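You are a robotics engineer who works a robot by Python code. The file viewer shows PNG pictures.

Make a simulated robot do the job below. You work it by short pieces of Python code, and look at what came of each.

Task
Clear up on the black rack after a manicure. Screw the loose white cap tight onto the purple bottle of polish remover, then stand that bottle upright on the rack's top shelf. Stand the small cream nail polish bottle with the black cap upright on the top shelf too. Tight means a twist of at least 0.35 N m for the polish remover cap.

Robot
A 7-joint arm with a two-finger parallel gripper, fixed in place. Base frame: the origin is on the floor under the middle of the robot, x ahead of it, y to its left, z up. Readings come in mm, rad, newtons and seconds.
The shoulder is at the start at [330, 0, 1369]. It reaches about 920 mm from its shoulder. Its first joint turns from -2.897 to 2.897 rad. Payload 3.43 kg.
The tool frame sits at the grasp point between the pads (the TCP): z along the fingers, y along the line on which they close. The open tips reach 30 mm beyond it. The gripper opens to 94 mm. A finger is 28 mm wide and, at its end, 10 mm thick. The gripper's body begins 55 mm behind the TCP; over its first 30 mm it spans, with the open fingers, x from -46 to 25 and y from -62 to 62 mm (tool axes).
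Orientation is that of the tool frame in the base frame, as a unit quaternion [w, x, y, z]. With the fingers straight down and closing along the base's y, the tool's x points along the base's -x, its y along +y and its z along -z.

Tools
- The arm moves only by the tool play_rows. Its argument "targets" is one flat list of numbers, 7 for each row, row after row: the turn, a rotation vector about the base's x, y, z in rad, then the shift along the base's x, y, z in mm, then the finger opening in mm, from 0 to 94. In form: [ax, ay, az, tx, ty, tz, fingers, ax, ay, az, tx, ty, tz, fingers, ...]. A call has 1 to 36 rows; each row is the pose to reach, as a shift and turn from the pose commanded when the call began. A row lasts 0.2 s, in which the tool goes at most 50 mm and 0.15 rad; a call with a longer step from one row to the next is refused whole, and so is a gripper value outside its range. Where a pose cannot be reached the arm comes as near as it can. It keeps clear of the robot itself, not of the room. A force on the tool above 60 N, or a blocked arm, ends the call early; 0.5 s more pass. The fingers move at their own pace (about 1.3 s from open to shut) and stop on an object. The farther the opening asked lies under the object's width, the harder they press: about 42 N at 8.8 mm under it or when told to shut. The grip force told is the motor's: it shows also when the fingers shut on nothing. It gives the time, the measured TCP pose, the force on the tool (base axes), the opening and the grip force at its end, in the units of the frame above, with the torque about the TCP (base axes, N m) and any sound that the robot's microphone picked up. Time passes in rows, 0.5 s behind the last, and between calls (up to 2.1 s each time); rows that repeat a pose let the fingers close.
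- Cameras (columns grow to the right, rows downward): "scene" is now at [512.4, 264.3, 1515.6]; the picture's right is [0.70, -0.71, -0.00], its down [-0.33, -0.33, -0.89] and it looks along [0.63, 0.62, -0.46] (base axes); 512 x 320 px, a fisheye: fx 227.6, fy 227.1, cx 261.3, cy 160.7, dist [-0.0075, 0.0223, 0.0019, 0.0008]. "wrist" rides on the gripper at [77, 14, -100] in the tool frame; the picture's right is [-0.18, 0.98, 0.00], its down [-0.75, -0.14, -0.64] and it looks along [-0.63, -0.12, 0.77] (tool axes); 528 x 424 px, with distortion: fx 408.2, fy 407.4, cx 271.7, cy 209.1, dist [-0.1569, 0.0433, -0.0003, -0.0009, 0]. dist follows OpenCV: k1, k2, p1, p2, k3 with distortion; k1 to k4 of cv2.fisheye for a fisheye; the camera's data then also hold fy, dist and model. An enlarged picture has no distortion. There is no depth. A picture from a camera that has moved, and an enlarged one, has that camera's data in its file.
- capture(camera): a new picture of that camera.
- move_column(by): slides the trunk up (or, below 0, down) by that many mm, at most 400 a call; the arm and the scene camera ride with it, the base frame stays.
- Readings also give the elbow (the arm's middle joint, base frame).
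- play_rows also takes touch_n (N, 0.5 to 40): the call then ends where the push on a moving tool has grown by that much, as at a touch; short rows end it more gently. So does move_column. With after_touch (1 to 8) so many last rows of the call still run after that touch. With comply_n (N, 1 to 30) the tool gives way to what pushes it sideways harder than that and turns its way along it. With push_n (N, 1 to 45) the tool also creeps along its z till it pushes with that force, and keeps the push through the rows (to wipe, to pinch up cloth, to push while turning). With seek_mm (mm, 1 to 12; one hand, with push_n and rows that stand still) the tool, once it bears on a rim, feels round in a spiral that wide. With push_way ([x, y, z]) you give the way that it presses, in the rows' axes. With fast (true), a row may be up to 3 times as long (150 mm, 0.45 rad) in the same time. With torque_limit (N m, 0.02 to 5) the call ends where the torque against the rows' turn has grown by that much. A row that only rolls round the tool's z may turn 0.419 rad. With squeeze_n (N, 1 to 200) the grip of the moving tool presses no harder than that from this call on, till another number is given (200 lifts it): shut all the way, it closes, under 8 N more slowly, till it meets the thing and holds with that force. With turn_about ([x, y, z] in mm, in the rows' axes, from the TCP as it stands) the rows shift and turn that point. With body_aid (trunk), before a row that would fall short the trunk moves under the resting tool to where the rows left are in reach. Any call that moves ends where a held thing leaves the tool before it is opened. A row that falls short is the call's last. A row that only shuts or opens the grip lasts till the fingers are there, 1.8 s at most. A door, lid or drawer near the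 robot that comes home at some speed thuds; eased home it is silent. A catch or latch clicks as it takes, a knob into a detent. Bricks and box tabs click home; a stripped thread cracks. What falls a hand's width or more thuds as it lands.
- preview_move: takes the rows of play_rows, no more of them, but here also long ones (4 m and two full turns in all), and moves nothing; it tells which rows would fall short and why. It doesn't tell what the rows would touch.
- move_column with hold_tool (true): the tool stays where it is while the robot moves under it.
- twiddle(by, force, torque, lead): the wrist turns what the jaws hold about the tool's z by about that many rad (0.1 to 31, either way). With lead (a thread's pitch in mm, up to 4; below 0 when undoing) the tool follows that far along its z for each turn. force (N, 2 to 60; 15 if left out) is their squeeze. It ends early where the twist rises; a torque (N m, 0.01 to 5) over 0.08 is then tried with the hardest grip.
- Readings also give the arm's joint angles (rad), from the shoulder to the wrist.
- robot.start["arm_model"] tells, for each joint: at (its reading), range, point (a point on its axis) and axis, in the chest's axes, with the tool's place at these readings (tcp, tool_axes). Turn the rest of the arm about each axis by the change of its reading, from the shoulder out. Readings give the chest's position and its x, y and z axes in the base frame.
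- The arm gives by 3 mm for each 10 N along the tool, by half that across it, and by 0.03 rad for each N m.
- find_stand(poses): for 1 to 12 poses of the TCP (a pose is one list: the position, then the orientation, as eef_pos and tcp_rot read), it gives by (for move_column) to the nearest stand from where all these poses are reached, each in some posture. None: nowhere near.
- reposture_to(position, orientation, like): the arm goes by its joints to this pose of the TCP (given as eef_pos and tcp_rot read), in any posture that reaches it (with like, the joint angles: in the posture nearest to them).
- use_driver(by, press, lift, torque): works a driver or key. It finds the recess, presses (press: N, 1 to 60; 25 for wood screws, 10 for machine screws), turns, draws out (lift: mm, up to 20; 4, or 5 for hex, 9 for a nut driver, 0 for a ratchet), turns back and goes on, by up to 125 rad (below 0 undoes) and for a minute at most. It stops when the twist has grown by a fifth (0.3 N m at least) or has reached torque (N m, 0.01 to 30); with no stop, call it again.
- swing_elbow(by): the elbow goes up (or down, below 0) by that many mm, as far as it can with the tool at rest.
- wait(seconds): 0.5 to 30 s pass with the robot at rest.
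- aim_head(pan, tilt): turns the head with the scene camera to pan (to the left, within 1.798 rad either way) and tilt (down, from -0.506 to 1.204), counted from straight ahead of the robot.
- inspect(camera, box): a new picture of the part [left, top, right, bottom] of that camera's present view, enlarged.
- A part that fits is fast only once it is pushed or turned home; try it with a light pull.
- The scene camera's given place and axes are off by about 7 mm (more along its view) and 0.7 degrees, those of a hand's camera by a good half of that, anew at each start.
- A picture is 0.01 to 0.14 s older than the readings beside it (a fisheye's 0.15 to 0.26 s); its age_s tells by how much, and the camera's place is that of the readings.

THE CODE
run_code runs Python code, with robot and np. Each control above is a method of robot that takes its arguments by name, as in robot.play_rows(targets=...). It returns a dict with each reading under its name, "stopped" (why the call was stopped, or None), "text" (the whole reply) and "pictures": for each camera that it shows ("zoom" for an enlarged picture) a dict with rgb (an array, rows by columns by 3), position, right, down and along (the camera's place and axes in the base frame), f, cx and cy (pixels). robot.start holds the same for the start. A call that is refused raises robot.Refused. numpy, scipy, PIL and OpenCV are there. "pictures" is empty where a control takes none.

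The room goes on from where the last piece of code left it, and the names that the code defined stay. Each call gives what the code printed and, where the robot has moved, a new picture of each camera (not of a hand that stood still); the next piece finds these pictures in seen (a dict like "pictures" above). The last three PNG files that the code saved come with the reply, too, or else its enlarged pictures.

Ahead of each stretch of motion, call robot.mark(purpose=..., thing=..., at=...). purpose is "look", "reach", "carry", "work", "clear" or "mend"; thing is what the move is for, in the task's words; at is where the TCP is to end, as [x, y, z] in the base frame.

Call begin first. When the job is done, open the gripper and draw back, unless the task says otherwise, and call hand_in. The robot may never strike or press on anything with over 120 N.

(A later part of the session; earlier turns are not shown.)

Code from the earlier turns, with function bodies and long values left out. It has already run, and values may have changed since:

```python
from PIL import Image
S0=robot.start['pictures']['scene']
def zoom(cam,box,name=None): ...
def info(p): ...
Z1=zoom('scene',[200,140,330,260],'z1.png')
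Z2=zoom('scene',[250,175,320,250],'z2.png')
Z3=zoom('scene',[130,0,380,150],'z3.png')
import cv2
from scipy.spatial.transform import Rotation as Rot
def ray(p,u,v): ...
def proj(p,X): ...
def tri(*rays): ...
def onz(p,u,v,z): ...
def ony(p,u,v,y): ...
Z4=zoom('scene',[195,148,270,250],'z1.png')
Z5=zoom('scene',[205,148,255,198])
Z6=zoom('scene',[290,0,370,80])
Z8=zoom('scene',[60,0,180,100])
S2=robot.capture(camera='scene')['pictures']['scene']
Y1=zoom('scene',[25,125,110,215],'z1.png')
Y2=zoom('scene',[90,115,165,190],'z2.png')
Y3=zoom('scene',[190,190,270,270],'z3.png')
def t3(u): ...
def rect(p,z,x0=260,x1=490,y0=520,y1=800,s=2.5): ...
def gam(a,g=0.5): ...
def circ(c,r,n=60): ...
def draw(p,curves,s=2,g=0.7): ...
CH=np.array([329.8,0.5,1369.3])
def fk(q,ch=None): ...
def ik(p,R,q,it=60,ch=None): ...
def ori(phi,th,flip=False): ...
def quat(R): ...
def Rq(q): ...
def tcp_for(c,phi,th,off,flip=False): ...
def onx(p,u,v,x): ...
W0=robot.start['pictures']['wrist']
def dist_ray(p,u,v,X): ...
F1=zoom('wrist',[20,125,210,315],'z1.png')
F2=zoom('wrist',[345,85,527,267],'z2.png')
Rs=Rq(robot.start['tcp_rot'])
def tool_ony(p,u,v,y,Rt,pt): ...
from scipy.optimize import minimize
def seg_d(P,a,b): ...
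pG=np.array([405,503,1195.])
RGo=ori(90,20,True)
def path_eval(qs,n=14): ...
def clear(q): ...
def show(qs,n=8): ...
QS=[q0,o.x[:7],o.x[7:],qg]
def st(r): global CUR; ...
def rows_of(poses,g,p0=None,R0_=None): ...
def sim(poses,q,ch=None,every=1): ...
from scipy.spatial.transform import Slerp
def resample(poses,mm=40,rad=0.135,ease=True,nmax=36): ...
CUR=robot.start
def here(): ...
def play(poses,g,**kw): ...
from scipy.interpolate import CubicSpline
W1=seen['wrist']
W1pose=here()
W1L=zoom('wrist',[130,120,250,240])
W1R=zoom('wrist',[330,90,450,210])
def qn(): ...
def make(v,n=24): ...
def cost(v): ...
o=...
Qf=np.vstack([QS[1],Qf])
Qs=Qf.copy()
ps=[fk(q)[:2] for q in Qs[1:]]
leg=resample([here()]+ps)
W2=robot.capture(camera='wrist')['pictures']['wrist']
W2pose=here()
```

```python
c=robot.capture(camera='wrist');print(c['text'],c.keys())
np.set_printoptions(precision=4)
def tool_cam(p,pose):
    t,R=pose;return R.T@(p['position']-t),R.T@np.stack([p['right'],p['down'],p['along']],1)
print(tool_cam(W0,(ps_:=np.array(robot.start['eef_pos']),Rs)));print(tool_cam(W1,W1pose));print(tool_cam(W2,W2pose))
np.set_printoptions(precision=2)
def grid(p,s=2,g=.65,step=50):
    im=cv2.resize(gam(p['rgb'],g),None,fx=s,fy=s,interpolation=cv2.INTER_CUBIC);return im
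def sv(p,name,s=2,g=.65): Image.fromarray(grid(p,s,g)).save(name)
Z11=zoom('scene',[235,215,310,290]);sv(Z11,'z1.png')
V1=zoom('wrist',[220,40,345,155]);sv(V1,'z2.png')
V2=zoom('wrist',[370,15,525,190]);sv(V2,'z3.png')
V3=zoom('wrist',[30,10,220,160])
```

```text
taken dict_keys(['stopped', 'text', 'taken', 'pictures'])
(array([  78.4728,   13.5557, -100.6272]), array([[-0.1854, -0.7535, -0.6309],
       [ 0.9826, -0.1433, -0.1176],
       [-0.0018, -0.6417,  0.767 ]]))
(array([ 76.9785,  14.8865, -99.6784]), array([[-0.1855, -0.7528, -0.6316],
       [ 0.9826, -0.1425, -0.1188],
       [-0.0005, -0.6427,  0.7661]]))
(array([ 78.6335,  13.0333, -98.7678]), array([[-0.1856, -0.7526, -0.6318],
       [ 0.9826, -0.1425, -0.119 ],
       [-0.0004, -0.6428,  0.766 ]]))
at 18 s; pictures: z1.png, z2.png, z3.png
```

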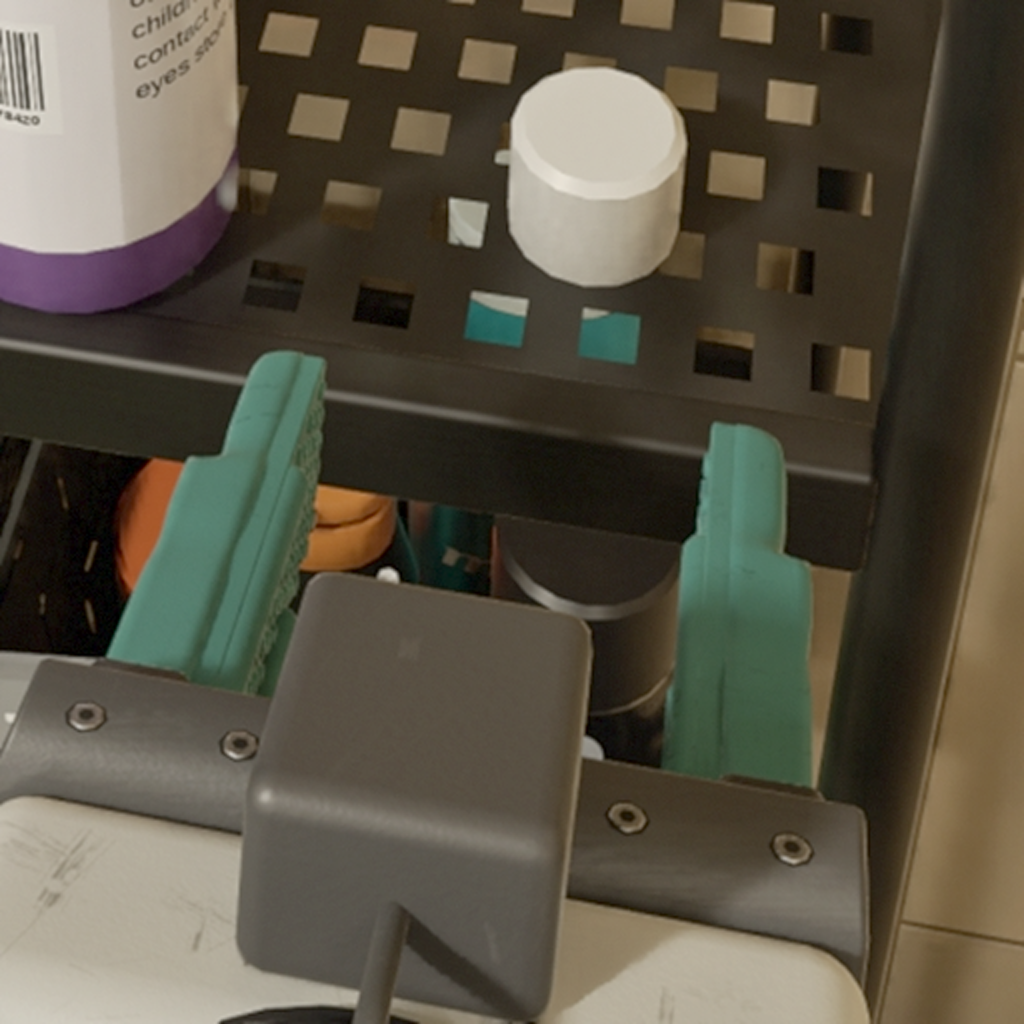

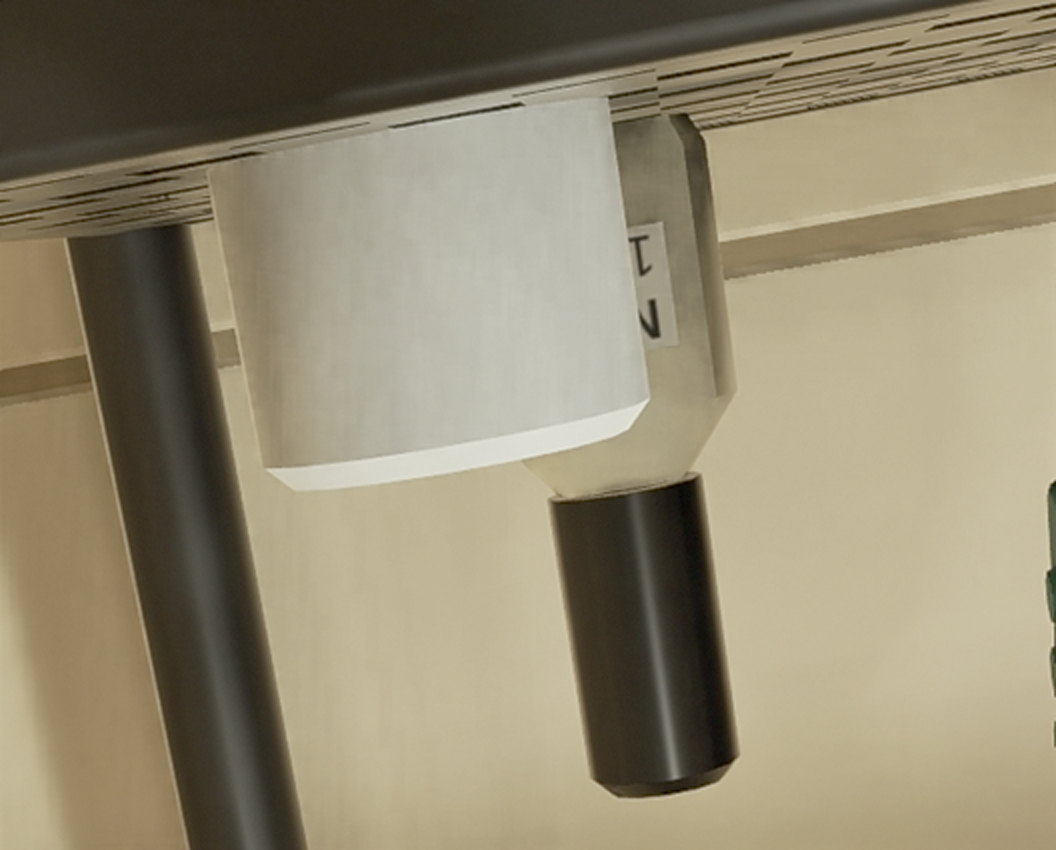

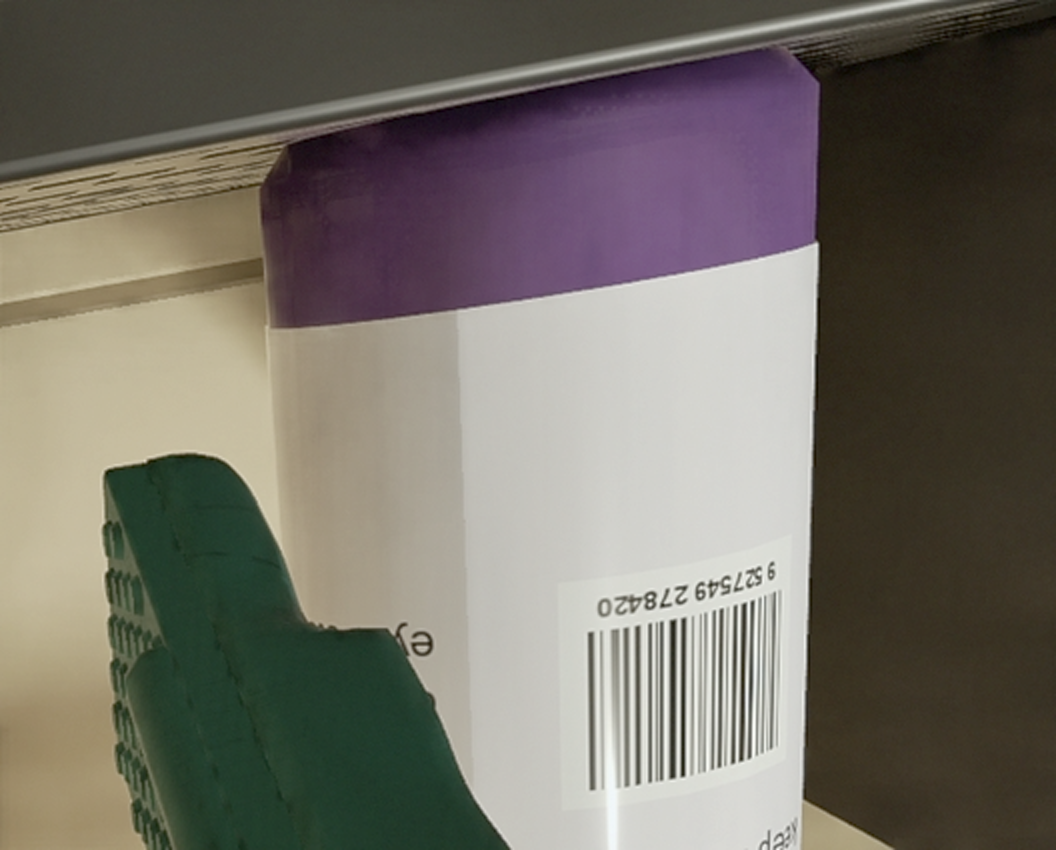

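```python
from scipy.optimize import least_squares
CT=np.array([77,14.4,-100.]);CRt=Rot.from_matrix(tool_cam(W2,W2pose)[1]).as_matrix()
def camR(p): return Rot.from_matrix(np.stack([p['right'],p['down'],p['along']],1)).as_matrix()
def pose_from(p):
    R=camR(p)@CRt.T;return p['position']-R@CT,R
def fix(p,e):
    Rc=camR(p);R2=Rc@Rot.from_rotvec(e[3:]).as_matrix();o=dict(p);o['position']=p['position']+Rc@e[:3];o['right'],o['down'],o['along']=R2.T;return o
def h(u,v,s=2): return np.array([(u+.5)/s-.5,(v+.5)/s-.5])
print([pose_from(p)[0] for p in (W0,W1,W2)])
feats={
'cap':([408,594,1175],[('s',Z11,h(597,126)),('w',V1,h(463,460)),('s',Y2,h(530,674)),('s',Z2,h(440,660))]),
'nail':([398,680,1218],[('w',V1,h(668,790)),('s',Z2,h(447,92)),('s',Y2,h(244,254))]),
'bc1':([327,555,1205],[('w',V2,h(588,633)),('s',Z11,h(45,109)),('s',Y1,h(381,327,1)),('s',Z4,h(527,740))]),
'bc2':([304,558,1223],[('w',V2,h(778,747)),('s',Z4,h(420,635)),('s',Y1,h(303,324,1))]),
'seam':([335,558,1170],[('w',V2,h(457,310)),('s',Z11,h(122,249)),('s',Z4,h(594,848))]),
'shelfc':([458,548,1128],[('w',W2,h(275,40)),('s',Z11,h(860,571))]),
'wallc':([692,820,1172],[('w',W2,h(98,247)),('s',Z3,h(483,456,1)),('s',S2,h(617,209,3)),('s',S0,h(508,547,3))]),
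'neck':([321,581,1323],[('s',Y1,h(123,131,1)),('s',Z4,h(506,121)),('s',Z5,h(768-512,149,1))]),
}
names=list(feats)
def resid(v):
    ew,es=v[:6],v[6:12];xh,zt,d,xs,y1,y2,zs=v[12:19];X=v[19:].reshape(-1,3);r=[]
    def ob(k,p,P,uv,sg=1.):r.extend((proj(fix(p,ew if k=='w' else es),P)[0]-uv)/sg)
    def tl(p,P):t,R=pose_from(p);return t+R@np.array(P)
    for p,w,sg,a,b in [(F1,94,-1,(346,40),(399,160)),(F2,94,1,(193,40),(187,190)),(W1L,56.1,-1,(289,43),(359,246)),(W1R,56.1,1,(139,62),None)]:
        ob('w',p,tl(p,[xh,sg*(w/2+d),zt]),a,1.5)
        if b:ob('w',p,tl(p,[-xh,sg*(w/2+d),zt]),b,3)
    for y,uv in zip((-y1,-y2,y2,y1),[(104,693),(281,682),(800,629),(1021,597)]):ob('w',W2,tl(W2,[xs,y,zs]),h(*uv),.7)
    for y,uv in zip((y1,y2,-y2,-y1),[(86,715),(239,744),(627,817),(791,848)]):ob('s',Z11,tl(W2,[-xs,y,zs]),h(*uv),.7)
    for sg,uv in ((1,(325,359)),(-1,(714,423))):ob('s',Z11,tl(W2,[-xh,sg*(28.05+d),zt]),h(*uv),1)
    for n,P in zip(names,X):
        for k,p,uv in feats[n][1]:ob(k,p,P,uv,1.5)
    P=X[names.index('wallc')];ob('s',Y3,[P[0],P[1],0],(313,217),2)
    r.extend(ew[:3]/2.5);r.extend(ew[3:]/.005);r.extend(es[:3]/[4,4,7]);r.extend(es[3:]/.008);r.extend([(zt-30)/.7,(d-.5)/.6,(xh-13)/1.5])
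    return np.array(r)
v0=np.r_[np.zeros(12),13,30,.5,12,45,25,-62,np.array([feats[n][0] for n in names],float).ravel()]
o=least_squares(resid,v0,x_scale='jac');EW,ES=o.x[:6],o.x[6:12]
sd=np.sqrt(np.diag(np.linalg.inv(o.jac.T@o.jac)))
print(o.cost,len(o.fun),EW[:3],np.degrees(EW[3:]),ES[:3],np.degrees(ES[3:]),o.x[12:19]);print(o.fun)
for n,P,s_ in zip(names,o.x[19:].reshape(-1,3),sd[19:].reshape(-1,3)):print(n,P,s_)
```

```text
[array([ 598.9 ,   37.63, 1350.31]), array([ 480.26, -102.63, 1355.27]), array([ 404.07,  501.28, 1195.74])]
27.92464654109019 103 [-3.69 -0.14 -4.24] [ 0.18  0.21 -0.31] [-1.76 -6.49 -5.7 ] [ 0.75  0.41 -0.21] [ 13.8   29.2    1.17  24.67  39.62  21.77 -65.59]
[ 0.46 -0.55 -0.    0.06 -1.5   0.56 -0.76 -1.39 -1.05 -0.49 -0.59  0.71 -0.48  0.33  0.14  0.09  0.27 -0.05  0.51 -0.03 -0.11  0.16 -0.82  0.8  -0.27  0.37
 -0.46 -0.62 -0.12 -1.07 -0.7   0.53  0.52 -0.18  0.01 -0.05  0.91 -0.02  0.35 -0.    1.45  0.31  0.53 -0.14  1.28  0.86 -0.65 -0.48  0.46 -0.05  0.1   1.24
 -0.43 -0.25  1.07 -1.24  0.39 -0.09  1.56  0.14 -0.72  0.21  0.93 -0.02  0.91 -0.42  0.94  0.41 -0.54  0.03 -0.34 -0.17 -0.39  1.02 -0.1   0.85  0.8   0.6
  0.59  0.21 -0.11  1.04  0.23 -0.01  0.19 -0.39 -1.75 -0.56 -1.48 -0.06 -1.7   0.61  0.73 -1.1  -0.44 -1.62 -0.81  1.63  0.89 -0.46 -1.15  1.12  0.54]
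cap [ 409.87  610.85 1172.98] [0.24 1.08 0.43]
nail [ 399.84  700.29 1218.7 ] [0.36 1.61 0.56]
bc1 [ 321.43  569.7  1202.33] [0.38 0.93 0.41]
bc2 [ 299.31  575.64 1219.63] [0.49 1.01 0.43]
seam [ 332.38  573.44 1167.88] [0.38 1.01 0.45]
shelfc [ 461.9   566.48 1122.75] [0.52 1.2  0.88]
wallc [ 712.04  849.07 1167.64] [2.42 3.73 1.83]
neck [ 315.58  600.31 1324.36] [1.   2.57 1.55]
at 18 s; pictures: none, as the robot has not moved
```

```python
fw=lambda p:fix(p,EW);fs=lambda p:fix(p,ES)
def axis_from_edges(obs):
    # obs: (pic,(u,v),side) silhouette points of an upright cylinder -> centre, radius
    def f(v):
        r=[]
        for p,uv in obs:
            o,d=ray(p,*uv);n=np.array([-d[1],d[0]])/np.hypot(d[0],d[1]);r.append(abs((v[:2]-o[:2])@n)-v[2])
        return r
    return f
print('cap base',ony(fw(V1),*h(208,170),611),ony(fw(V1),*h(607,98),611),'top',ony(fw(V1),*h(266,468),611),ony(fw(V1),*h(648,398),611))
obs=[(fw(V2),h(269,328)),(fw(V2),h(818,242)),(fw(V2),h(803,790)),(fs(Z4),h(376,402)),(fs(Z4),h(677,362)),(fs(Z4),h(688,750)),(fs(Z4),h(425,775)),(fs(Y1),(326,186)),(fs(Y1),(186,266))]
o2=least_squares(axis_from_edges(obs),[316,598,28]);print('bottle',o2.x,o2.fun);B=o2.x[:2]
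print('bottle base',ony(fw(V2),*h(288,145),606),ony(fw(V2),*h(785,48),588))
print('neck top',ony(fs(Z5),256,149,B[1]),ony(fs(Y1),123,131,B[1]),'sides',ony(fs(Z5),198,158,B[1]),ony(fs(Z5),314,152,B[1]),'neck base front',ony(fs(Z5),256,243,B[1]-10.5))
print('nail',ony(fw(V1),*h(688,115),700),ony(fw(V1),*h(738,390),700),ony(fw(V1),*h(548,498),700),ony(fw(V1),*h(702,474),700))
print('top shelf',ony(fs(Z6),0,316,566),ony(fs(Z6),238,319,566),ony(fs(Z6),222,430,566),'post',ony(fs(Z6),240,320,575),ony(fs(Z6),314,320,575))
print('pink',[ony(fs(Z8),446,305,y) for y in (600,700)],[ony(fs(Z8),377,192,y) for y in (590,650)])
print('box',tri(ray(fs(Y1),1,331),ray(fs(Z4),39,181)),'front edge',onz(fs(Z1),0,392,1149),onz(fs(Z1),400,460,1149))
```

```text
cap base [ 425.9  611.  1148.4] [ 394.9  611.  1148.5] top [ 425.7  611.  1171. ] [ 395.   611.  1170.7]
bottle [317.47 596.76  28.25] [ 0.23 -0.46 -0.38  0.78 -0.   -0.14  0.07 -0.09 -0.01]
bottle base [ 341.1  606.  1148.3] [ 294.6  588.  1148.4]
neck top [ 316.7  596.8 1326.4] [ 317.9  596.8 1326.6] sides [ 304.6  596.8 1323. ] [ 328.5  596.8 1327. ] neck base front [ 318.9  586.3 1311.4]
nail [ 387.9  700.  1148.7] [ 386.4  700.  1176.9] [ 408.4  700.  1184.8] [ 391.5  700.  1185. ]
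top shelf [ 399.   566.  1517.3] [ 459.6  566.  1517.1] [ 460.2  566.  1491.4] post [ 461.3  575.  1516.8] [ 479.8  575.  1517. ]
pink [array([ 212.8,  600. , 1530.4]), array([ 145.1,  700. , 1534.4])] [array([ 191.7,  590. , 1584.6]), array([ 145.5,  650. , 1598. ])]
box (array([ 222.4,  599.5, 1258.6]), [0.7, 0.7]) front edge [ 243.  564. 1149.] [ 460.4  560.8 1149. ]
at 18 s; pictures: none, as the robot has not moved
```

```python
def here():
    return pose_from(robot.capture(camera='wrist')['pictures']['wrist'])
def P(c,phi,th=10,off=10): return tcp_for(c,phi,th,off,True)
def spline(keys,n=60):
    # keys rows: x,y,z,phi,th,off
    from scipy.interpolate import PchipInterpolator
    K=np.array(keys,float);d=np.r_[0,np.cumsum(np.maximum(np.linalg.norm(np.diff(K[:,:3],axis=0),axis=1),2*np.abs(np.diff(K[:,3:5],axis=0)).max(1))+1e-3)]
    f=PchipInterpolator(d,K);return [P(k[:3],*k[3:]) for k in f(np.linspace(0,d[-1],n))]
def key(off=10,pose=None):
    p,R=here() if pose is None else pose;z=R[:,2];phi=np.degrees(np.arctan2(z[1],z[0]));hh=np.array([z[0],z[1],0])/np.hypot(z[0],z[1])
    return [*(p+off*hh),phi,np.degrees(-np.arcsin(z[2])),off]
C=np.array([410.2,611]);zg=1148.4+3+19
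A=spline([key(),[406,570,1177,86,12,10],[*C,zg,85,10,10]])
q=sim(A,qn(),every=30)
A2=spline([[*C,zg,85,10,10],[406,603,1230,87,10,10],[385,597,1335,100,10,10],[350,597,1362,118,10,10],[*B,1358,135,10,10]])
q=sim(A2,q,every=15)
for k in range(4):
    q=sim(spline([[*B,1333,135,10,10],[*B,1333,45,10,10]],30),q,every=15);q=sim(spline([[*B,1333,45,10,10],[*B,1333,135,10,10]],30),q,every=30)
```

```text
[ 405.  550. 1179.] [-0.31  0.43 -1.48  2.19 -0.18 -0.99  0.59] 0.0 el [ 469.   84. 1034.] wr [ 392.  350. 1225.] [156. 204.  99. 258. 299. 135. -15.]
[ 409.  601. 1170.] [-0.48  0.49 -1.36  1.99 -0.27 -0.86  0.72] 0.0 el [ 475.  117. 1046.] wr [ 392.  400. 1206.] [150. 244. 111. 309. 319. 153. -68.]
[ 406.  593. 1228.] [-0.51  0.61 -1.33  2.1  -0.15 -1.    0.71] 0.0 el [ 504.  139. 1071.] wr [ 395.  392. 1264.] [121. 193. 136. 285. 304. 144. -58.]
[ 398.  588. 1293.] [-0.53  0.77 -1.27  2.2   0.06 -1.09  0.7 ] 0.0 el [ 542.  166. 1112.] wr [ 406.  387. 1329.] [ 83. 143. 177. 265. 293. 151. -53.]
[ 378.  587. 1348.] [-0.51  0.95 -1.21  2.23  0.4  -1.02  0.64] 0.0 el [ 582.  182. 1163.] wr [ 430.  392. 1383.] [ 43. 117. 228. 267. 294. 175. -63.]
[ 325.  590. 1358.] [-0.45  1.19 -1.24  2.11  1.23 -0.64  0.14] 0.0 el [ 629.  183. 1244.] wr [ 467.  447. 1393.] [ -4. 131. 288. 319. 326. 214. -83.]
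[ 318.  587. 1333.] [-0.77  0.87 -1.23  2.22 -0.04 -1.31  0.84] 0.0 el [ 515.  228. 1140.] wr [ 323.  385. 1368.] [110. 135. 205. 256. 276. 135. -50.]
[ 310.  590. 1333.] [-1.21  1.01 -1.18  1.79 -0.53 -2.01  1.16] 0.0 el [ 413.  314. 1185.] wr [ 168.  447. 1369.] [212. 218. 250. 342. 192. 130. -83.]
[ 325.  590. 1333.] [-0.43  1.16 -1.29  2.11  1.21 -0.61  0.12] 0.0 el [ 628.  176. 1231.] wr [ 467.  447. 1368.] [ -3. 145. 281. 319. 331. 214. -83.]
[ 318.  587. 1333.] [-0.76  0.88 -1.24  2.22 -0.04 -1.31  0.85] 0.0 el [ 517.  228. 1142.] wr [ 323.  385. 1368.] [108. 135. 207. 256. 276. 135. -50.]
[ 310.  590. 1333.] [-1.21  1.01 -1.18  1.79 -0.53 -2.01  1.16] 0.0 el [ 413.  314. 1185.] wr [ 168.  447. 1369.] [212. 218. 250. 342. 192. 130. -83.]
[ 325.  590. 1333.] [-0.43  1.16 -1.29  2.11  1.21 -0.61  0.12] 0.0 el [ 628.  176. 1231.] wr [ 467.  447. 1368.] [ -3. 145. 281. 319. 331. 214. -83.]
[ 318.  587. 1333.] [-0.76  0.88 -1.24  2.22 -0.04 -1.31  0.85] 0.0 el [ 517.  228. 1142.] wr [ 323.  385. 1368.] [108. 135. 207. 256. 276. 135. -50.]
[ 310.  590. 1333.] [-1.21  1.01 -1.18  1.79 -0.53 -2.01  1.16] 0.0 el [ 413.  314. 1185.] wr [ 168.  447. 1369.] [212. 218. 250. 342. 192. 130. -83.]
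[ 325.  590. 1333.] [-0.43  1.16 -1.29  2.11  1.21 -0.61  0.12] 0.0 el [ 628.  176. 1231.] wr [ 467.  447. 1368.] [ -3. 145. 281. 319. 331. 214. -83.]
[ 318.  587. 1333.] [-0.76  0.88 -1.24  2.22 -0.04 -1.31  0.85] 0.0 el [ 517.  228. 1142.] wr [ 323.  385. 1368.] [108. 135. 207. 256. 276. 135. -50.]
[ 310.  590. 1333.] [-1.21  1.01 -1.18  1.79 -0.53 -2.01  1.16] 0.0 el [ 413.  314. 1185.] wr [ 168.  447. 1369.] [212. 218. 250. 342. 192. 130. -83.]
[ 325.  590. 1333.] [-0.43  1.16 -1.29  2.11  1.21 -0.61  0.12] 0.0 el [ 628.  176. 1231.] wr [ 467.  447. 1368.] [ -3. 145. 281. 319. 331. 214. -83.]
at 18 s; pictures: none, as the robot has not moved
```

```python
def swing(q,dz,ch=None):
    p,R,pts,_=fk(q,ch);z1=pts[3,2]+dz
    for _ in range(400):
        pp,RR,pts,axs=fk(q,ch)
        if (z1-pts[3,2])*np.sign(dz)<=0:break
        J=np.vstack([np.cross(axs,pp-pts).T/300,axs.T]);n=np.linalg.svd(J)[2][-1]
        if (fk(q+.01*n,ch)[2][3,2]-pts[3,2])*dz<0:n=-n
        q,_e=ik(p,R,q+.02*n,ch=ch)
    return q
for dz in (-24,-29):
    q=swing(qn(),dz);print(dz,q,fk(q)[2][3])
    q=sim(A,q,every=60);q=sim(A2,q,every=60)
    for k in range(2):
        q=sim(spline([[*B,1333,135,10,10],[*B,1333,30,10,10]],30),q,every=10);q=sim(spline([[*B,1333,30,10,10],[*B,1333,135,10,10]],30),q,every=30)
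```

```text
-24 [-0.44  0.29 -1.22  2.4   0.02 -1.3   0.28] [ 423.07   83.78 1018.37]
[ 409.  601. 1170.] [-0.62  0.38 -1.14  1.99 -0.23 -0.85  0.53] 0.0 el [ 433.  117. 1031.] wr [ 392.  400. 1206.] [192. 246.  96. 310. 314. 154. -68.]
[ 325.  590. 1358.] [-0.57  0.99 -1.02  2.11  1.21 -0.9   0.03] 0.0 el [ 583.  200. 1184.] wr [ 467.  447. 1393.] [ 42. 145. 249. 319. 299. 214. -83.]
[ 320.  587. 1333.] [-0.77  0.77 -1.07  2.24  0.19 -1.19  0.57] 0.0 el [ 501.  212. 1115.] wr [ 363.  390. 1368.] [124. 131. 180. 257. 274. 137. -60.]
[ 313.  588. 1333.] [-1.1   0.84 -1.08  2.03 -0.46 -1.68  0.92] 0.0 el [ 430.  271. 1134.] wr [ 232.  403. 1368.] [195. 190. 199. 282. 236.  91. -70.]
[ 309.  592. 1333.] [-1.47  0.93 -0.83  1.52 -0.87 -2.01  1.06] 0.0 el [ 332.  315. 1169.] wr [ 134.  491. 1369.] [293. 248. 234. 391. 189.  77. -87.]
[ 325.  590. 1333.] [-0.74  0.79 -0.77  2.11  1.14 -1.11 -0.11] 0.0 el [ 521.  209. 1126.] wr [ 467.  447. 1368.] [104. 156. 191. 320. 276. 213. -83.]
[ 320.  587. 1333.] [-0.94  0.66 -0.85  2.24  0.19 -1.25  0.4 ] 0.0 el [ 452.  216. 1091.] wr [ 363.  390. 1368.] [173. 132. 156. 257. 261. 137. -60.]
[ 313.  588. 1333.] [-1.24  0.74 -0.88  2.01 -0.55 -1.61  0.79] 0.0 el [ 390.  262. 1111.] wr [ 232.  403. 1368.] [235. 189. 176. 281. 240.  82. -70.]
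[ 309.  592. 1333.] [-1.47  0.93 -0.83  1.52 -0.87 -2.01  1.06] 0.0 el [ 332.  315. 1169.] wr [ 134.  491. 1369.] [293. 248. 234. 391. 189.  77. -87.]
[ 325.  590. 1333.] [-0.74  0.79 -0.77  2.11  1.14 -1.11 -0.11] 0.0 el [ 521.  209. 1126.] wr [ 467.  447. 1368.] [104. 156. 191. 320. 276. 213. -83.]
-29 [-0.62  0.24 -1.01  2.4   0.02 -1.32  0.2 ] [ 397.24   88.2  1013.55]
[ 409.  601. 1170.] [-0.75  0.32 -0.96  2.   -0.2  -0.85  0.43] 0.0 el [ 410.  118. 1025.] wr [ 392.  400. 1206.] [215. 248.  90. 310. 311. 154. -68.]
[ 325.  590. 1358.] [-0.67  0.89 -0.86  2.11  1.18 -1.04 -0.03] 0.0 el [ 550.  212. 1156.] wr [ 467.  447. 1393.] [ 75. 144. 221. 320. 283. 213. -83.]
[ 320.  587. 1333.] [-0.87  0.7  -0.94  2.24  0.19 -1.23  0.46] 0.0 el [ 472.  215. 1100.] wr [ 363.  390. 1368.] [153. 132. 165. 257. 266. 137. -60.]
[ 313.  588. 1333.] [-1.18  0.77 -0.96  2.02 -0.51 -1.64  0.84] 0.0 el [ 407.  266. 1119.] wr [ 232.  403. 1368.] [218. 190. 184. 281. 241.  84. -70.]
[ 309.  592. 1333.] [-1.47  0.93 -0.83  1.52 -0.87 -2.01  1.06] 0.0 el [ 332.  315. 1169.] wr [ 134.  491. 1369.] [293. 248. 234. 391. 189.  77. -87.]
[ 325.  590. 1333.] [-0.74  0.79 -0.77  2.11  1.14 -1.11 -0.11] 0.0 el [ 521.  209. 1126.] wr [ 467.  447. 1368.] [104. 156. 191. 320. 276. 213. -83.]
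[ 320.  587. 1333.] [-0.94  0.66 -0.85  2.24  0.19 -1.25  0.4 ] 0.0 el [ 452.  216. 1091.] wr [ 363.  390. 1368.] [173. 132. 156. 257. 261. 137. -60.]
[ 313.  588. 1333.] [-1.24  0.74 -0.88  2.01 -0.55 -1.61  0.79] 0.0 el [ 390.  262. 1111.] wr [ 232.  403. 1368.] [235. 189. 176. 281. 240.  82. -70.]
[ 309.  592. 1333.] [-1.47  0.93 -0.83  1.52 -0.87 -2.01  1.06] 0.0 el [ 332.  315. 1169.] wr [ 134.  491. 1369.] [293. 248. 234. 391. 189.  77. -87.]
[ 325.  590. 1333.] [-0.74  0.79 -0.77  2.11  1.14 -1.11 -0.11] 0.0 el [ 521.  209. 1126.] wr [ 467.  447. 1368.] [104. 156. 191. 320. 276. 213. -83.]
at 18 s; pictures: none, as the robot has not moved
```

```python
zg=1171
robot.mark(purpose="reach",thing="white cap",at=P([*C,zg],85)[0].round().tolist())
r=st(robot.swing_elbow(by=-28))
A=spline([key(),[406,570,1178,86,12,10],[*C,zg,85,10,10]])
leg=resample(A,mm=16);print(len(leg))
r=play(leg,50)
print(key())
Z12=zoom('scene',[240,200,315,275]);sv(Z12,'z1.png')
W3=robot.capture(camera='wrist')['pictures']['wrist']
cur=[circ([*C,1173],13.3),circ([*C,1171],15.4),circ([*C,1148.4],15.4)]
Image.fromarray(draw(fw(W3),cur)).save('a.png')
```

```text
t 19.0 p [403.7, 501.0, 1196.2] phi 89.7 th 20.4 roll 0.2 F [0.8, 0.7, -0.5] M [0.01, 0.02, -0.01] w 56.1 0.0 
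  q [-0.4, 0.314, -1.271, 2.402, 0.024, -1.293, 0.307] el [431.1, 83.2, 1017.4] chest 1369.7 stop None
8
t 20.9 p [408.0, 600.2, 1168.1] phi 85.1 th 9.8 roll 0.1 F [-0.5, -1.7, 0.6] M [0.01, -0.03, -0.03] w 50.1 0.1 
  q [-0.606, 0.382, -1.164, 1.991, -0.237, -0.843, 0.555] el [435.9, 114.4, 1029.7] chest 1369.8 stop None
  >> joints allow a turn about the tool's z of: [2.793, -3.84]
[np.float64(408.24837824148693), np.float64(611.3440364630868), np.float64(1168.6150220782438), np.float64(85.147189514235), np.float64(9.862145437319457), 10]
at 21 s; pictures: scene, wrist, z1.png, a.png
```

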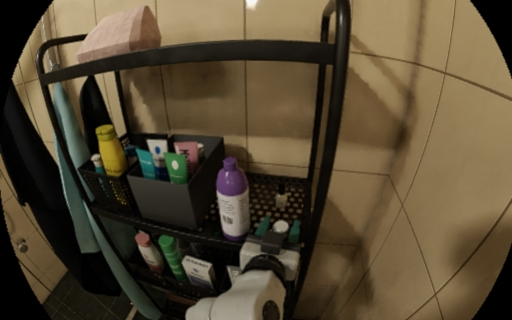

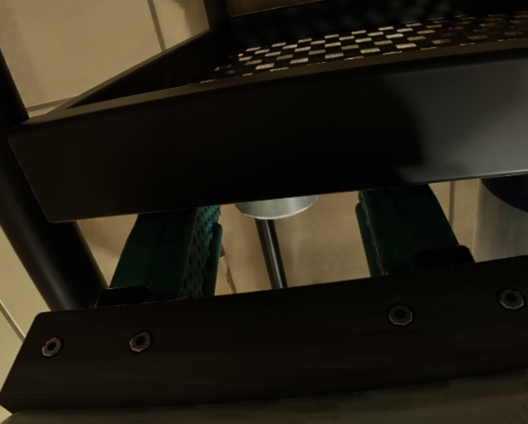

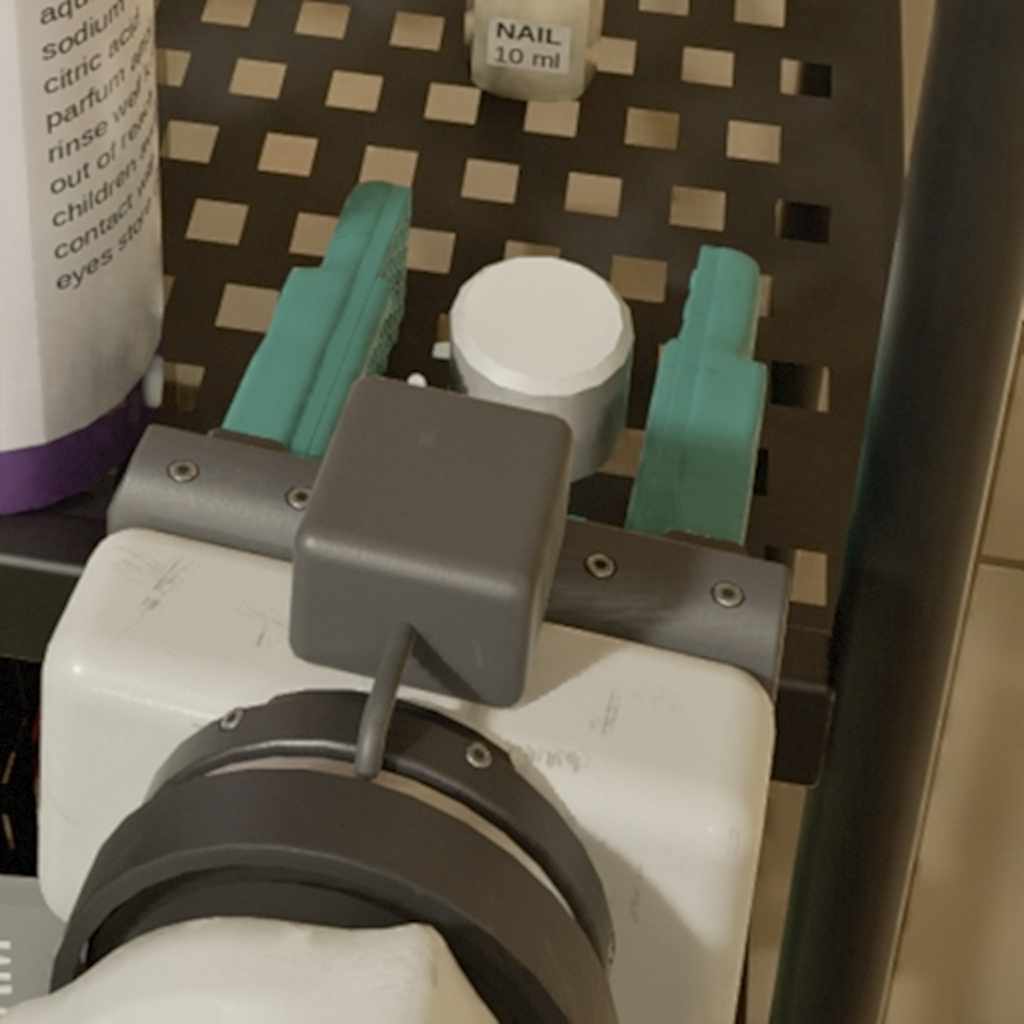

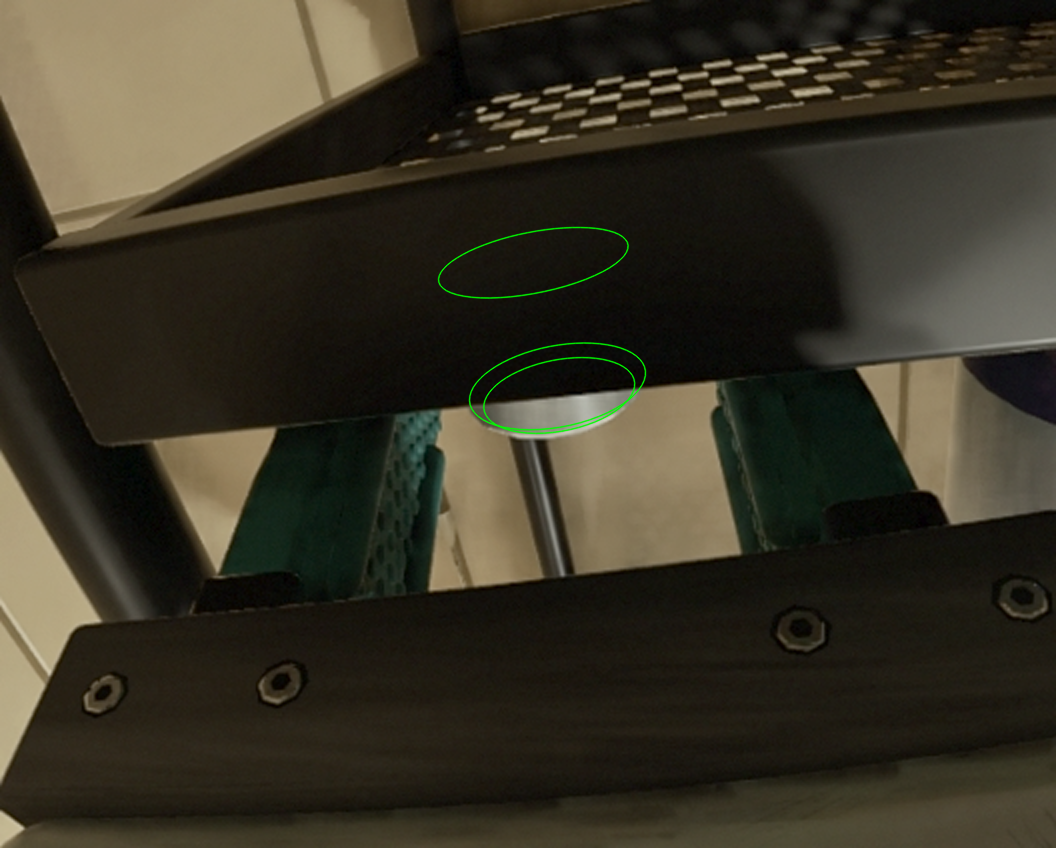

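```python
def K(off=10):
    k=np.array(key(off));print('key',k);return k
r=st(robot.play_rows(targets=[0,0,0,2,0,2,50, 0,0,0,2,0,2,0, 0,0,0,2,0,2,0],squeeze_n=30))
kg=K();gpose=here()
if 26<r['grip_width']<33:
    robot.mark(purpose="carry",thing="white cap",at=[345,572,1372])
    A2=spline([kg,[408,604,1230,87,10,10],[388,590,1335,95,10,10],[345,578,1372,108,10,10]])
    leg=resample(A2,mm=30);print(len(leg))
    r=play(leg,0);K()
    W4=robot.capture(camera='wrist')['pictures']['wrist']
    sv(W4,'a.png')
```

```text
t 22.6 p [409.6, 601.3, 1170.4] phi 85.2 th 9.7 roll 0.1 F [0.1, -0.3, 0.3] M [-0.02, 0.0, 0.04] w 31.1 27.9 
  q [-0.606, 0.389, -1.161, 1.991, -0.229, -0.846, 0.553] el [439.1, 117.9, 1031.8] chest 1369.8 stop None
  >> mean force: [0.15, -0.19, 1.41]
  >> joints allow a turn about the tool's z of: [2.793, -3.84]
key [ 410.48  611.61 1169.96   85.22    9.89   10.  ]
9
t 24.8 p [349.9, 568.3, 1371.6] phi 108.1 th 9.9 roll 0.1 F [0.0, 0.6, -1.0] M [0.02, 0.01, 0.0] w 31.1 27.4 
  q [-0.658, 0.866, -1.018, 2.306, 0.464, -1.189, 0.515] el [543.1, 205.1, 1141.9] chest 1369.1 stop None
  >> joints allow a turn about the tool's z of: [4.887, -4.189]
key [ 347.47  578.42 1370.7   107.87   10.03   10.  ]
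at 25 s; pictures: scene, wrist, a.png
```

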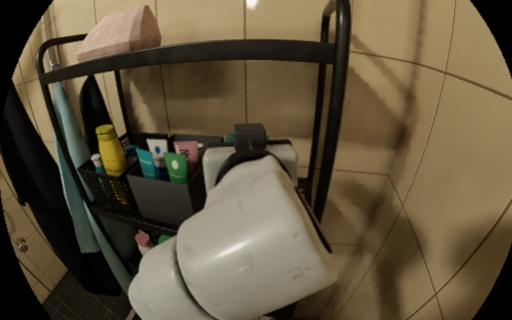

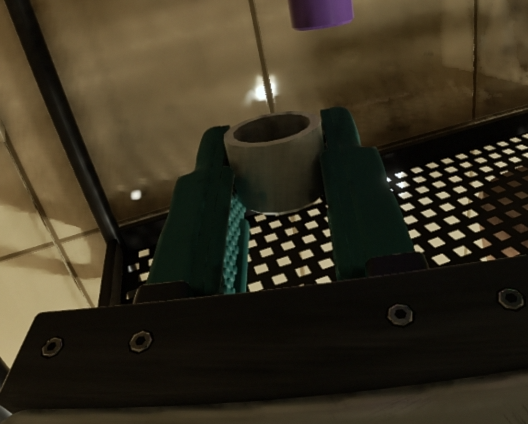

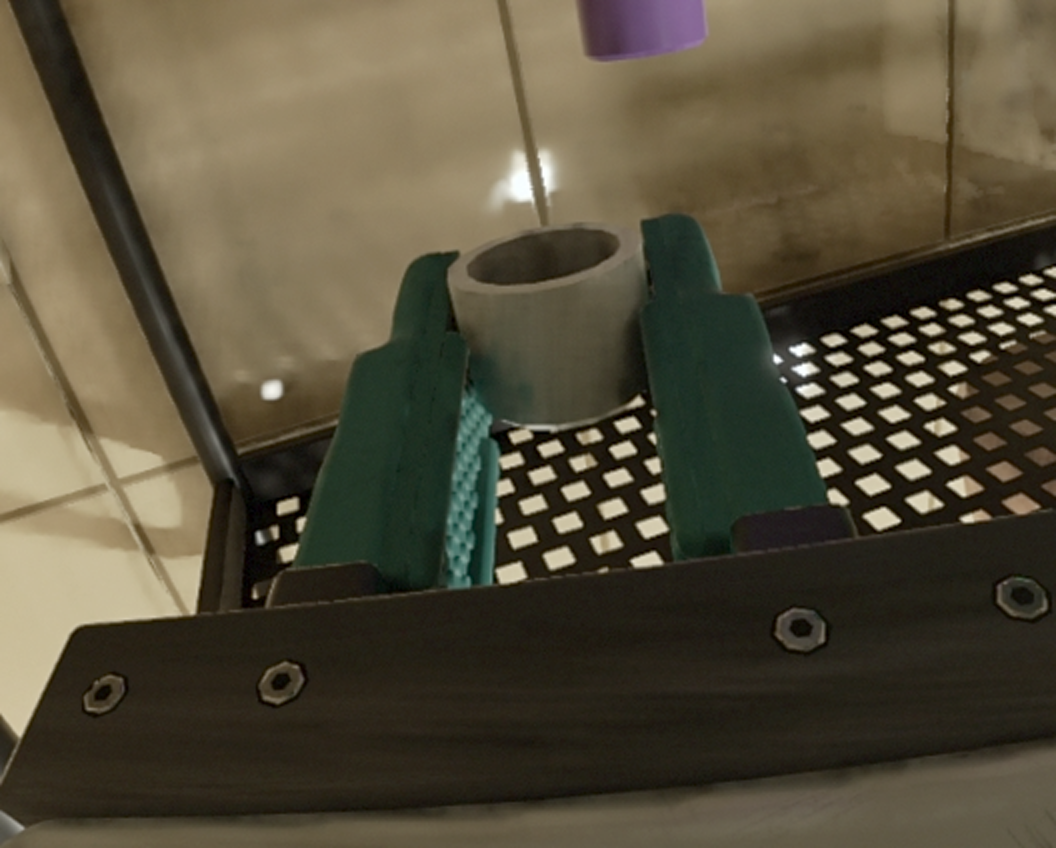

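```python
V4=zoom('wrist',[215,100,340,220]);V5=zoom('wrist',[275,0,370,70])
k=K();cb=np.array([k[0],k[1],k[2]-21.6])
Image.fromarray(draw(fw(V4),[circ(cb,15.5),circ(cb,12),circ(cb+[0,0,22.5],15.5)],g=.55)).save('a.png')
Image.fromarray(draw(fw(V5),[circ([*B,1326],11.5)],g=.7)).save('b.png')
```

```text
key [ 347.47  578.42 1370.7   107.87   10.03   10.  ]
at 25 s; pictures: a.png, b.png
```

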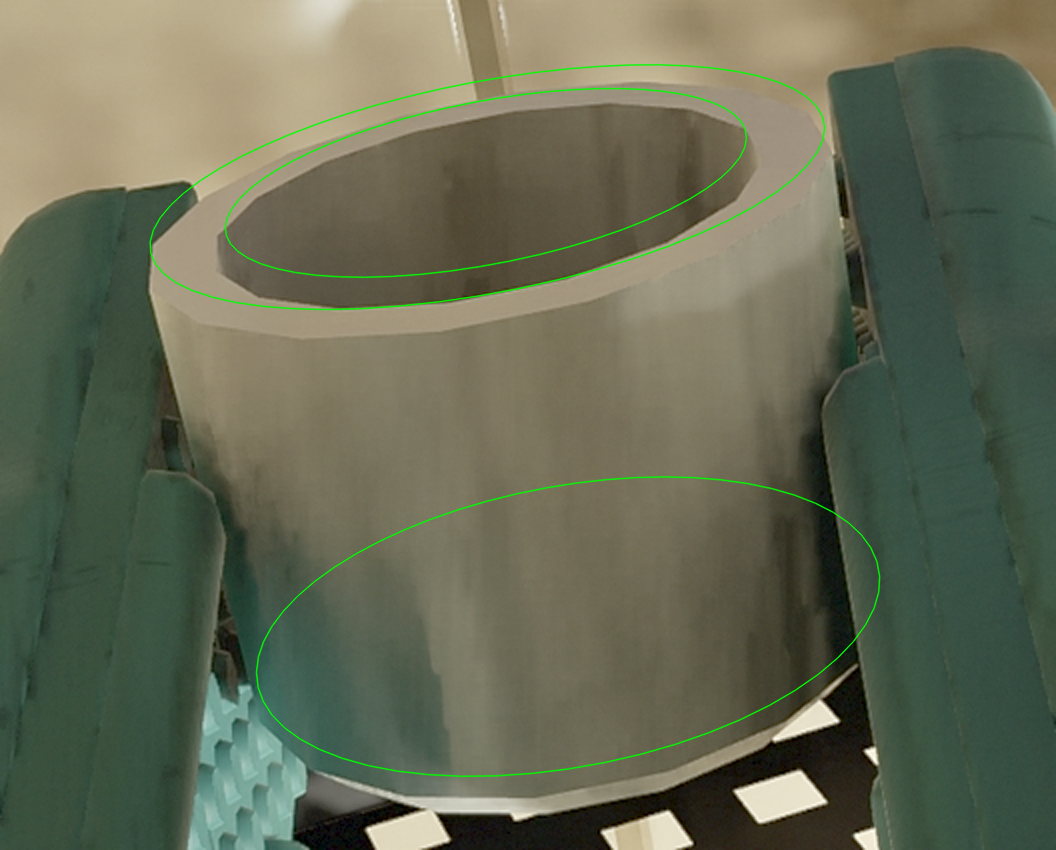

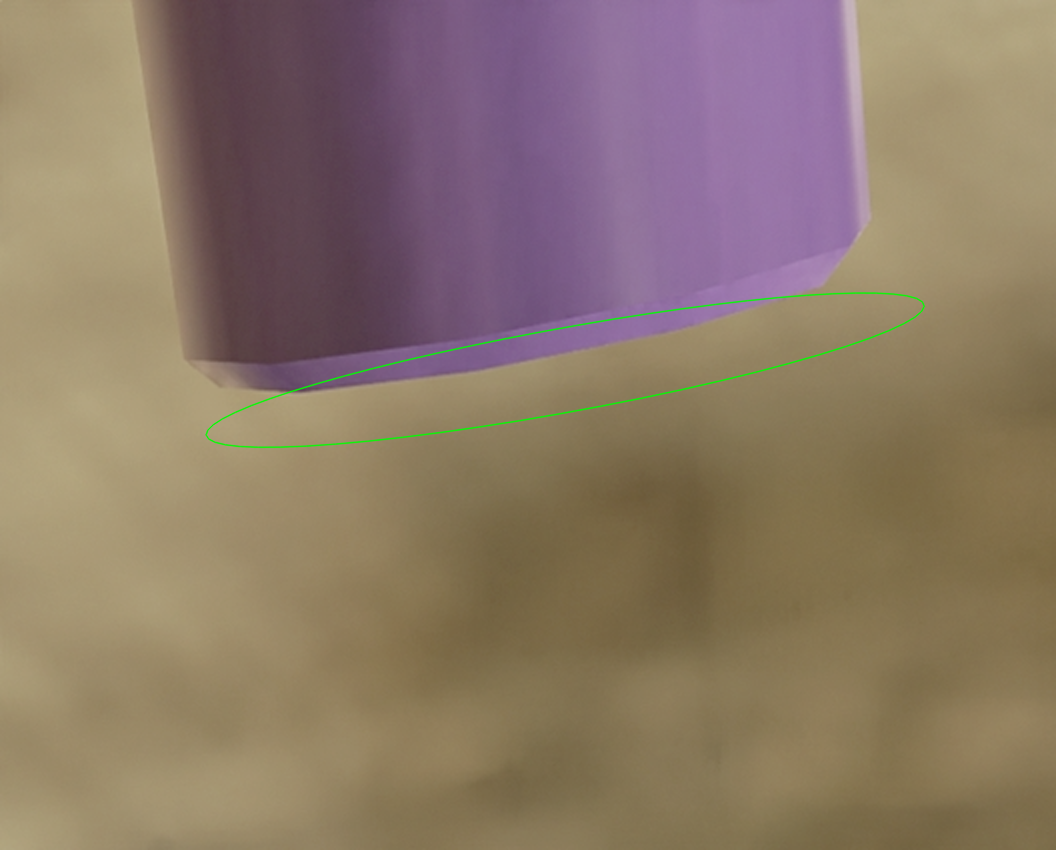

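```python
outer=[(152,248),(150,288),(195,322),(300,339),(440,332),(595,302),(727,255),(808,203),(833,152),(803,115),(732,90),(635,82),(525,88),(405,110),(297,148),(208,195)]
inner=[(218,238),(219,271),(260,297),(343,308),(452,302),(568,278),(668,243),(733,203),(757,162),(745,130),(690,110),(610,103),(515,111),(417,131),(328,161),(257,198)]
pv=fw(V4)
def f(v):
    n=np.array([v[4],v[5],1]);r=[]
    for pts_,rad in((outer,15.6),(inner,v[3])):
        for uv in pts_:
            o,d=ray(pv,*h(*uv));X=o+d*((v[:3]-o)@n)/(d@n);r.append(np.linalg.norm(X-v[:3])-rad)
    return r+[v[4]*10,v[5]*10]
o3=least_squares(f,[*cb,12,0,0]);print(o3.x,np.degrees(o3.x[4:]),np.std(o3.fun),cb)
p,R=here();CAPT=R.T@(o3.x[:3]-p);print('cap mouth in tool',CAPT,'rel',o3.x[:3]-p)
OFF=float(np.hypot(*(o3.x[:2]-p[:2])));DZ=float(p[2]-o3.x[2]);print(OFF,DZ)
nr1=ray(fw(V5),*h((185+871)/2,(360+216)/2))
robot.mark(purpose="carry",thing="white cap",at=P([*B,1310+DZ],135,10,OFF)[0].round().tolist())
leg=resample(spline([key(OFF),[B[0]+6,B[1]-3,1338+DZ,128,10,OFF],[B[0]+.4,B[1],1332+DZ,135,10,OFF]]),mm=14,rad=.12);print(len(leg))
r=play(leg,0);k=K(OFF)
V6=zoom('wrist',[190,20,350,170]);p,R=here()
Image.fromarray(draw(fw(V6),[circ([*B,1323.5],11),circ(p+R@CAPT,15.6)],g=.6)).save('a.png')
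```

```text
[ 347.96  576.76 1349.62   12.36   -0.      0.01] [-0.1   0.67] 0.15206092647939665 [ 347.47  578.42 1349.1 ]
cap mouth in tool [19.33  0.05 11.82] rel [ -2.58   7.86 -21.09]
8.269769660678067 21.088722343057498
5
t 26.2 p [322.9, 590.9, 1356.6] phi 134.7 th 9.9 roll 0.0 F [-0.5, 0.7, 0.7] M [-0.02, 0.01, 0.02] w 31.1 28.3 
  q [-0.571, 0.995, -1.025, 2.11, 1.197, -0.885, 0.035] el [584.7, 198.8, 1184.4] chest 1369.1 stop None
  >> joints allow a turn about the tool's z of: [3.142, -5.585]
key [ 317.11  597.39 1356.43  134.85    9.83    8.27]
at 26 s; pictures: scene, wrist, a.png
```

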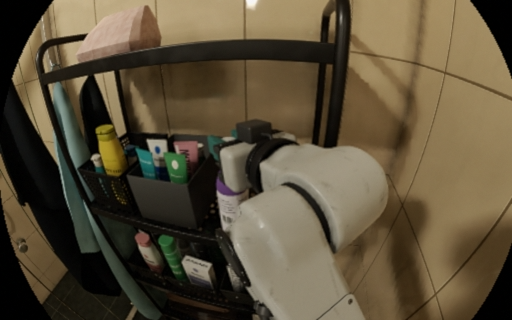

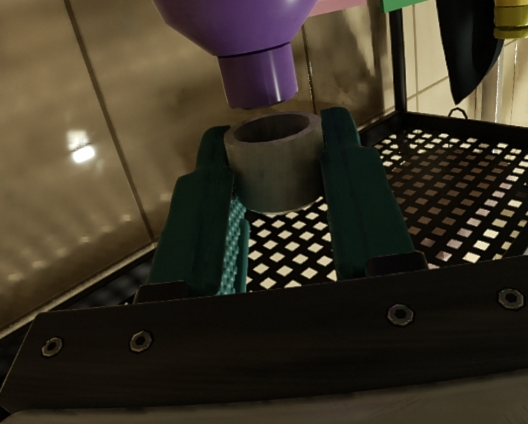

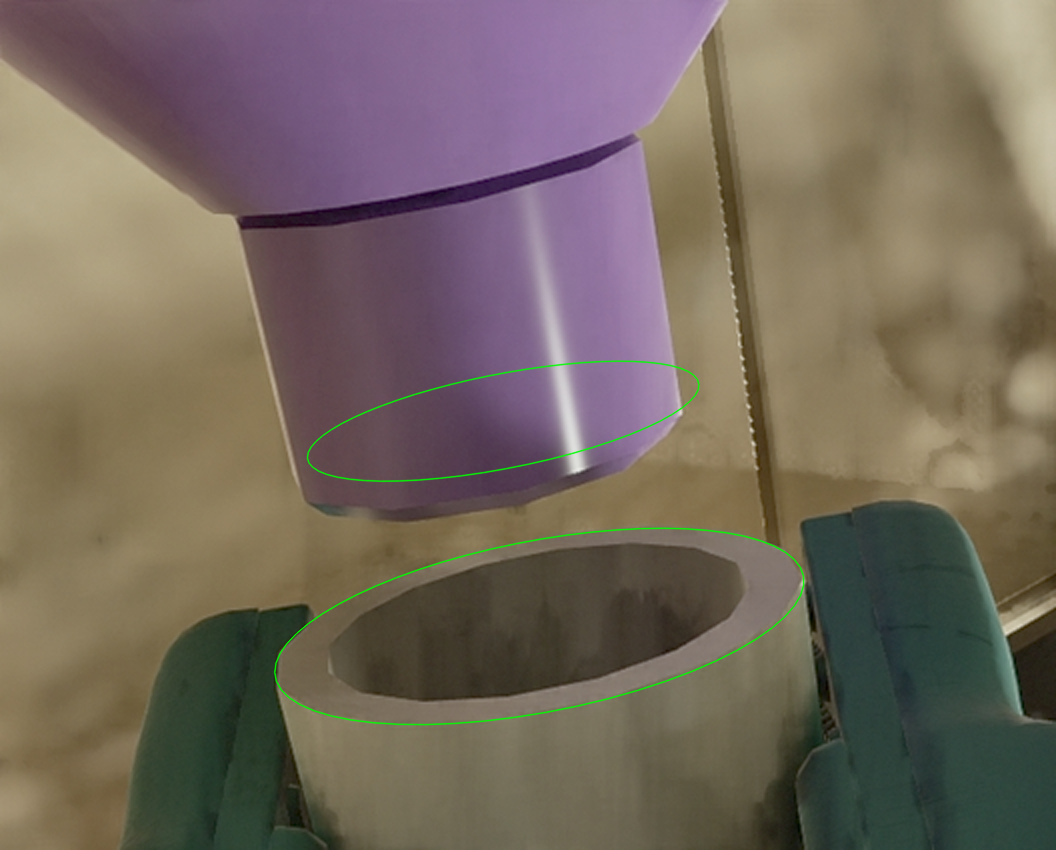

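```python
rows=[]
for i,dz in enumerate([3,6,9,11,13,15,17,19,21,23,25,27,29]): rows+=[0,0,0,1.2,0.3,-dz,0]
r=st(robot.play_rows(targets=rows,touch_n=3));k=K(OFF)
V7=zoom('wrist',[190,50,350,200]);p,R=here();print('mouth z',(p+R@CAPT))
Image.fromarray(draw(fw(V7),[circ([318.1,597.5,1309],12.5),circ(p+R@CAPT,15.6)],g=.6)).save('a.png')
```

```text
t 29.0 p [323.7, 590.7, 1333.4] phi 134.7 th 9.9 roll 0.1 F [-0.5, -0.4, 2.0] M [0.0, 0.04, 0.01] w 31.1 27.6 
  q [-0.553, 0.948, -1.051, 2.115, 1.183, -0.876, -0.002] el [579.0, 194.6, 1166.4] chest 1369.1 stop stopped in row 12: the force on the tool changed by as much as was asked; the commanded pose now lies on the row's line, as far along as the tool got
  >> joints allow a turn about the tool's z of: [3.142, -5.585]
  >> stopped in row 12: the force on the tool changed by as much as was asked; the commanded pose now lies on the row's line, as far along as the tool got
key [ 317.05  595.66 1334.66  134.86    9.99    8.27]
mouth z [ 316.98  595.62 1313.58]
at 29 s; pictures: scene, wrist, a.png
```

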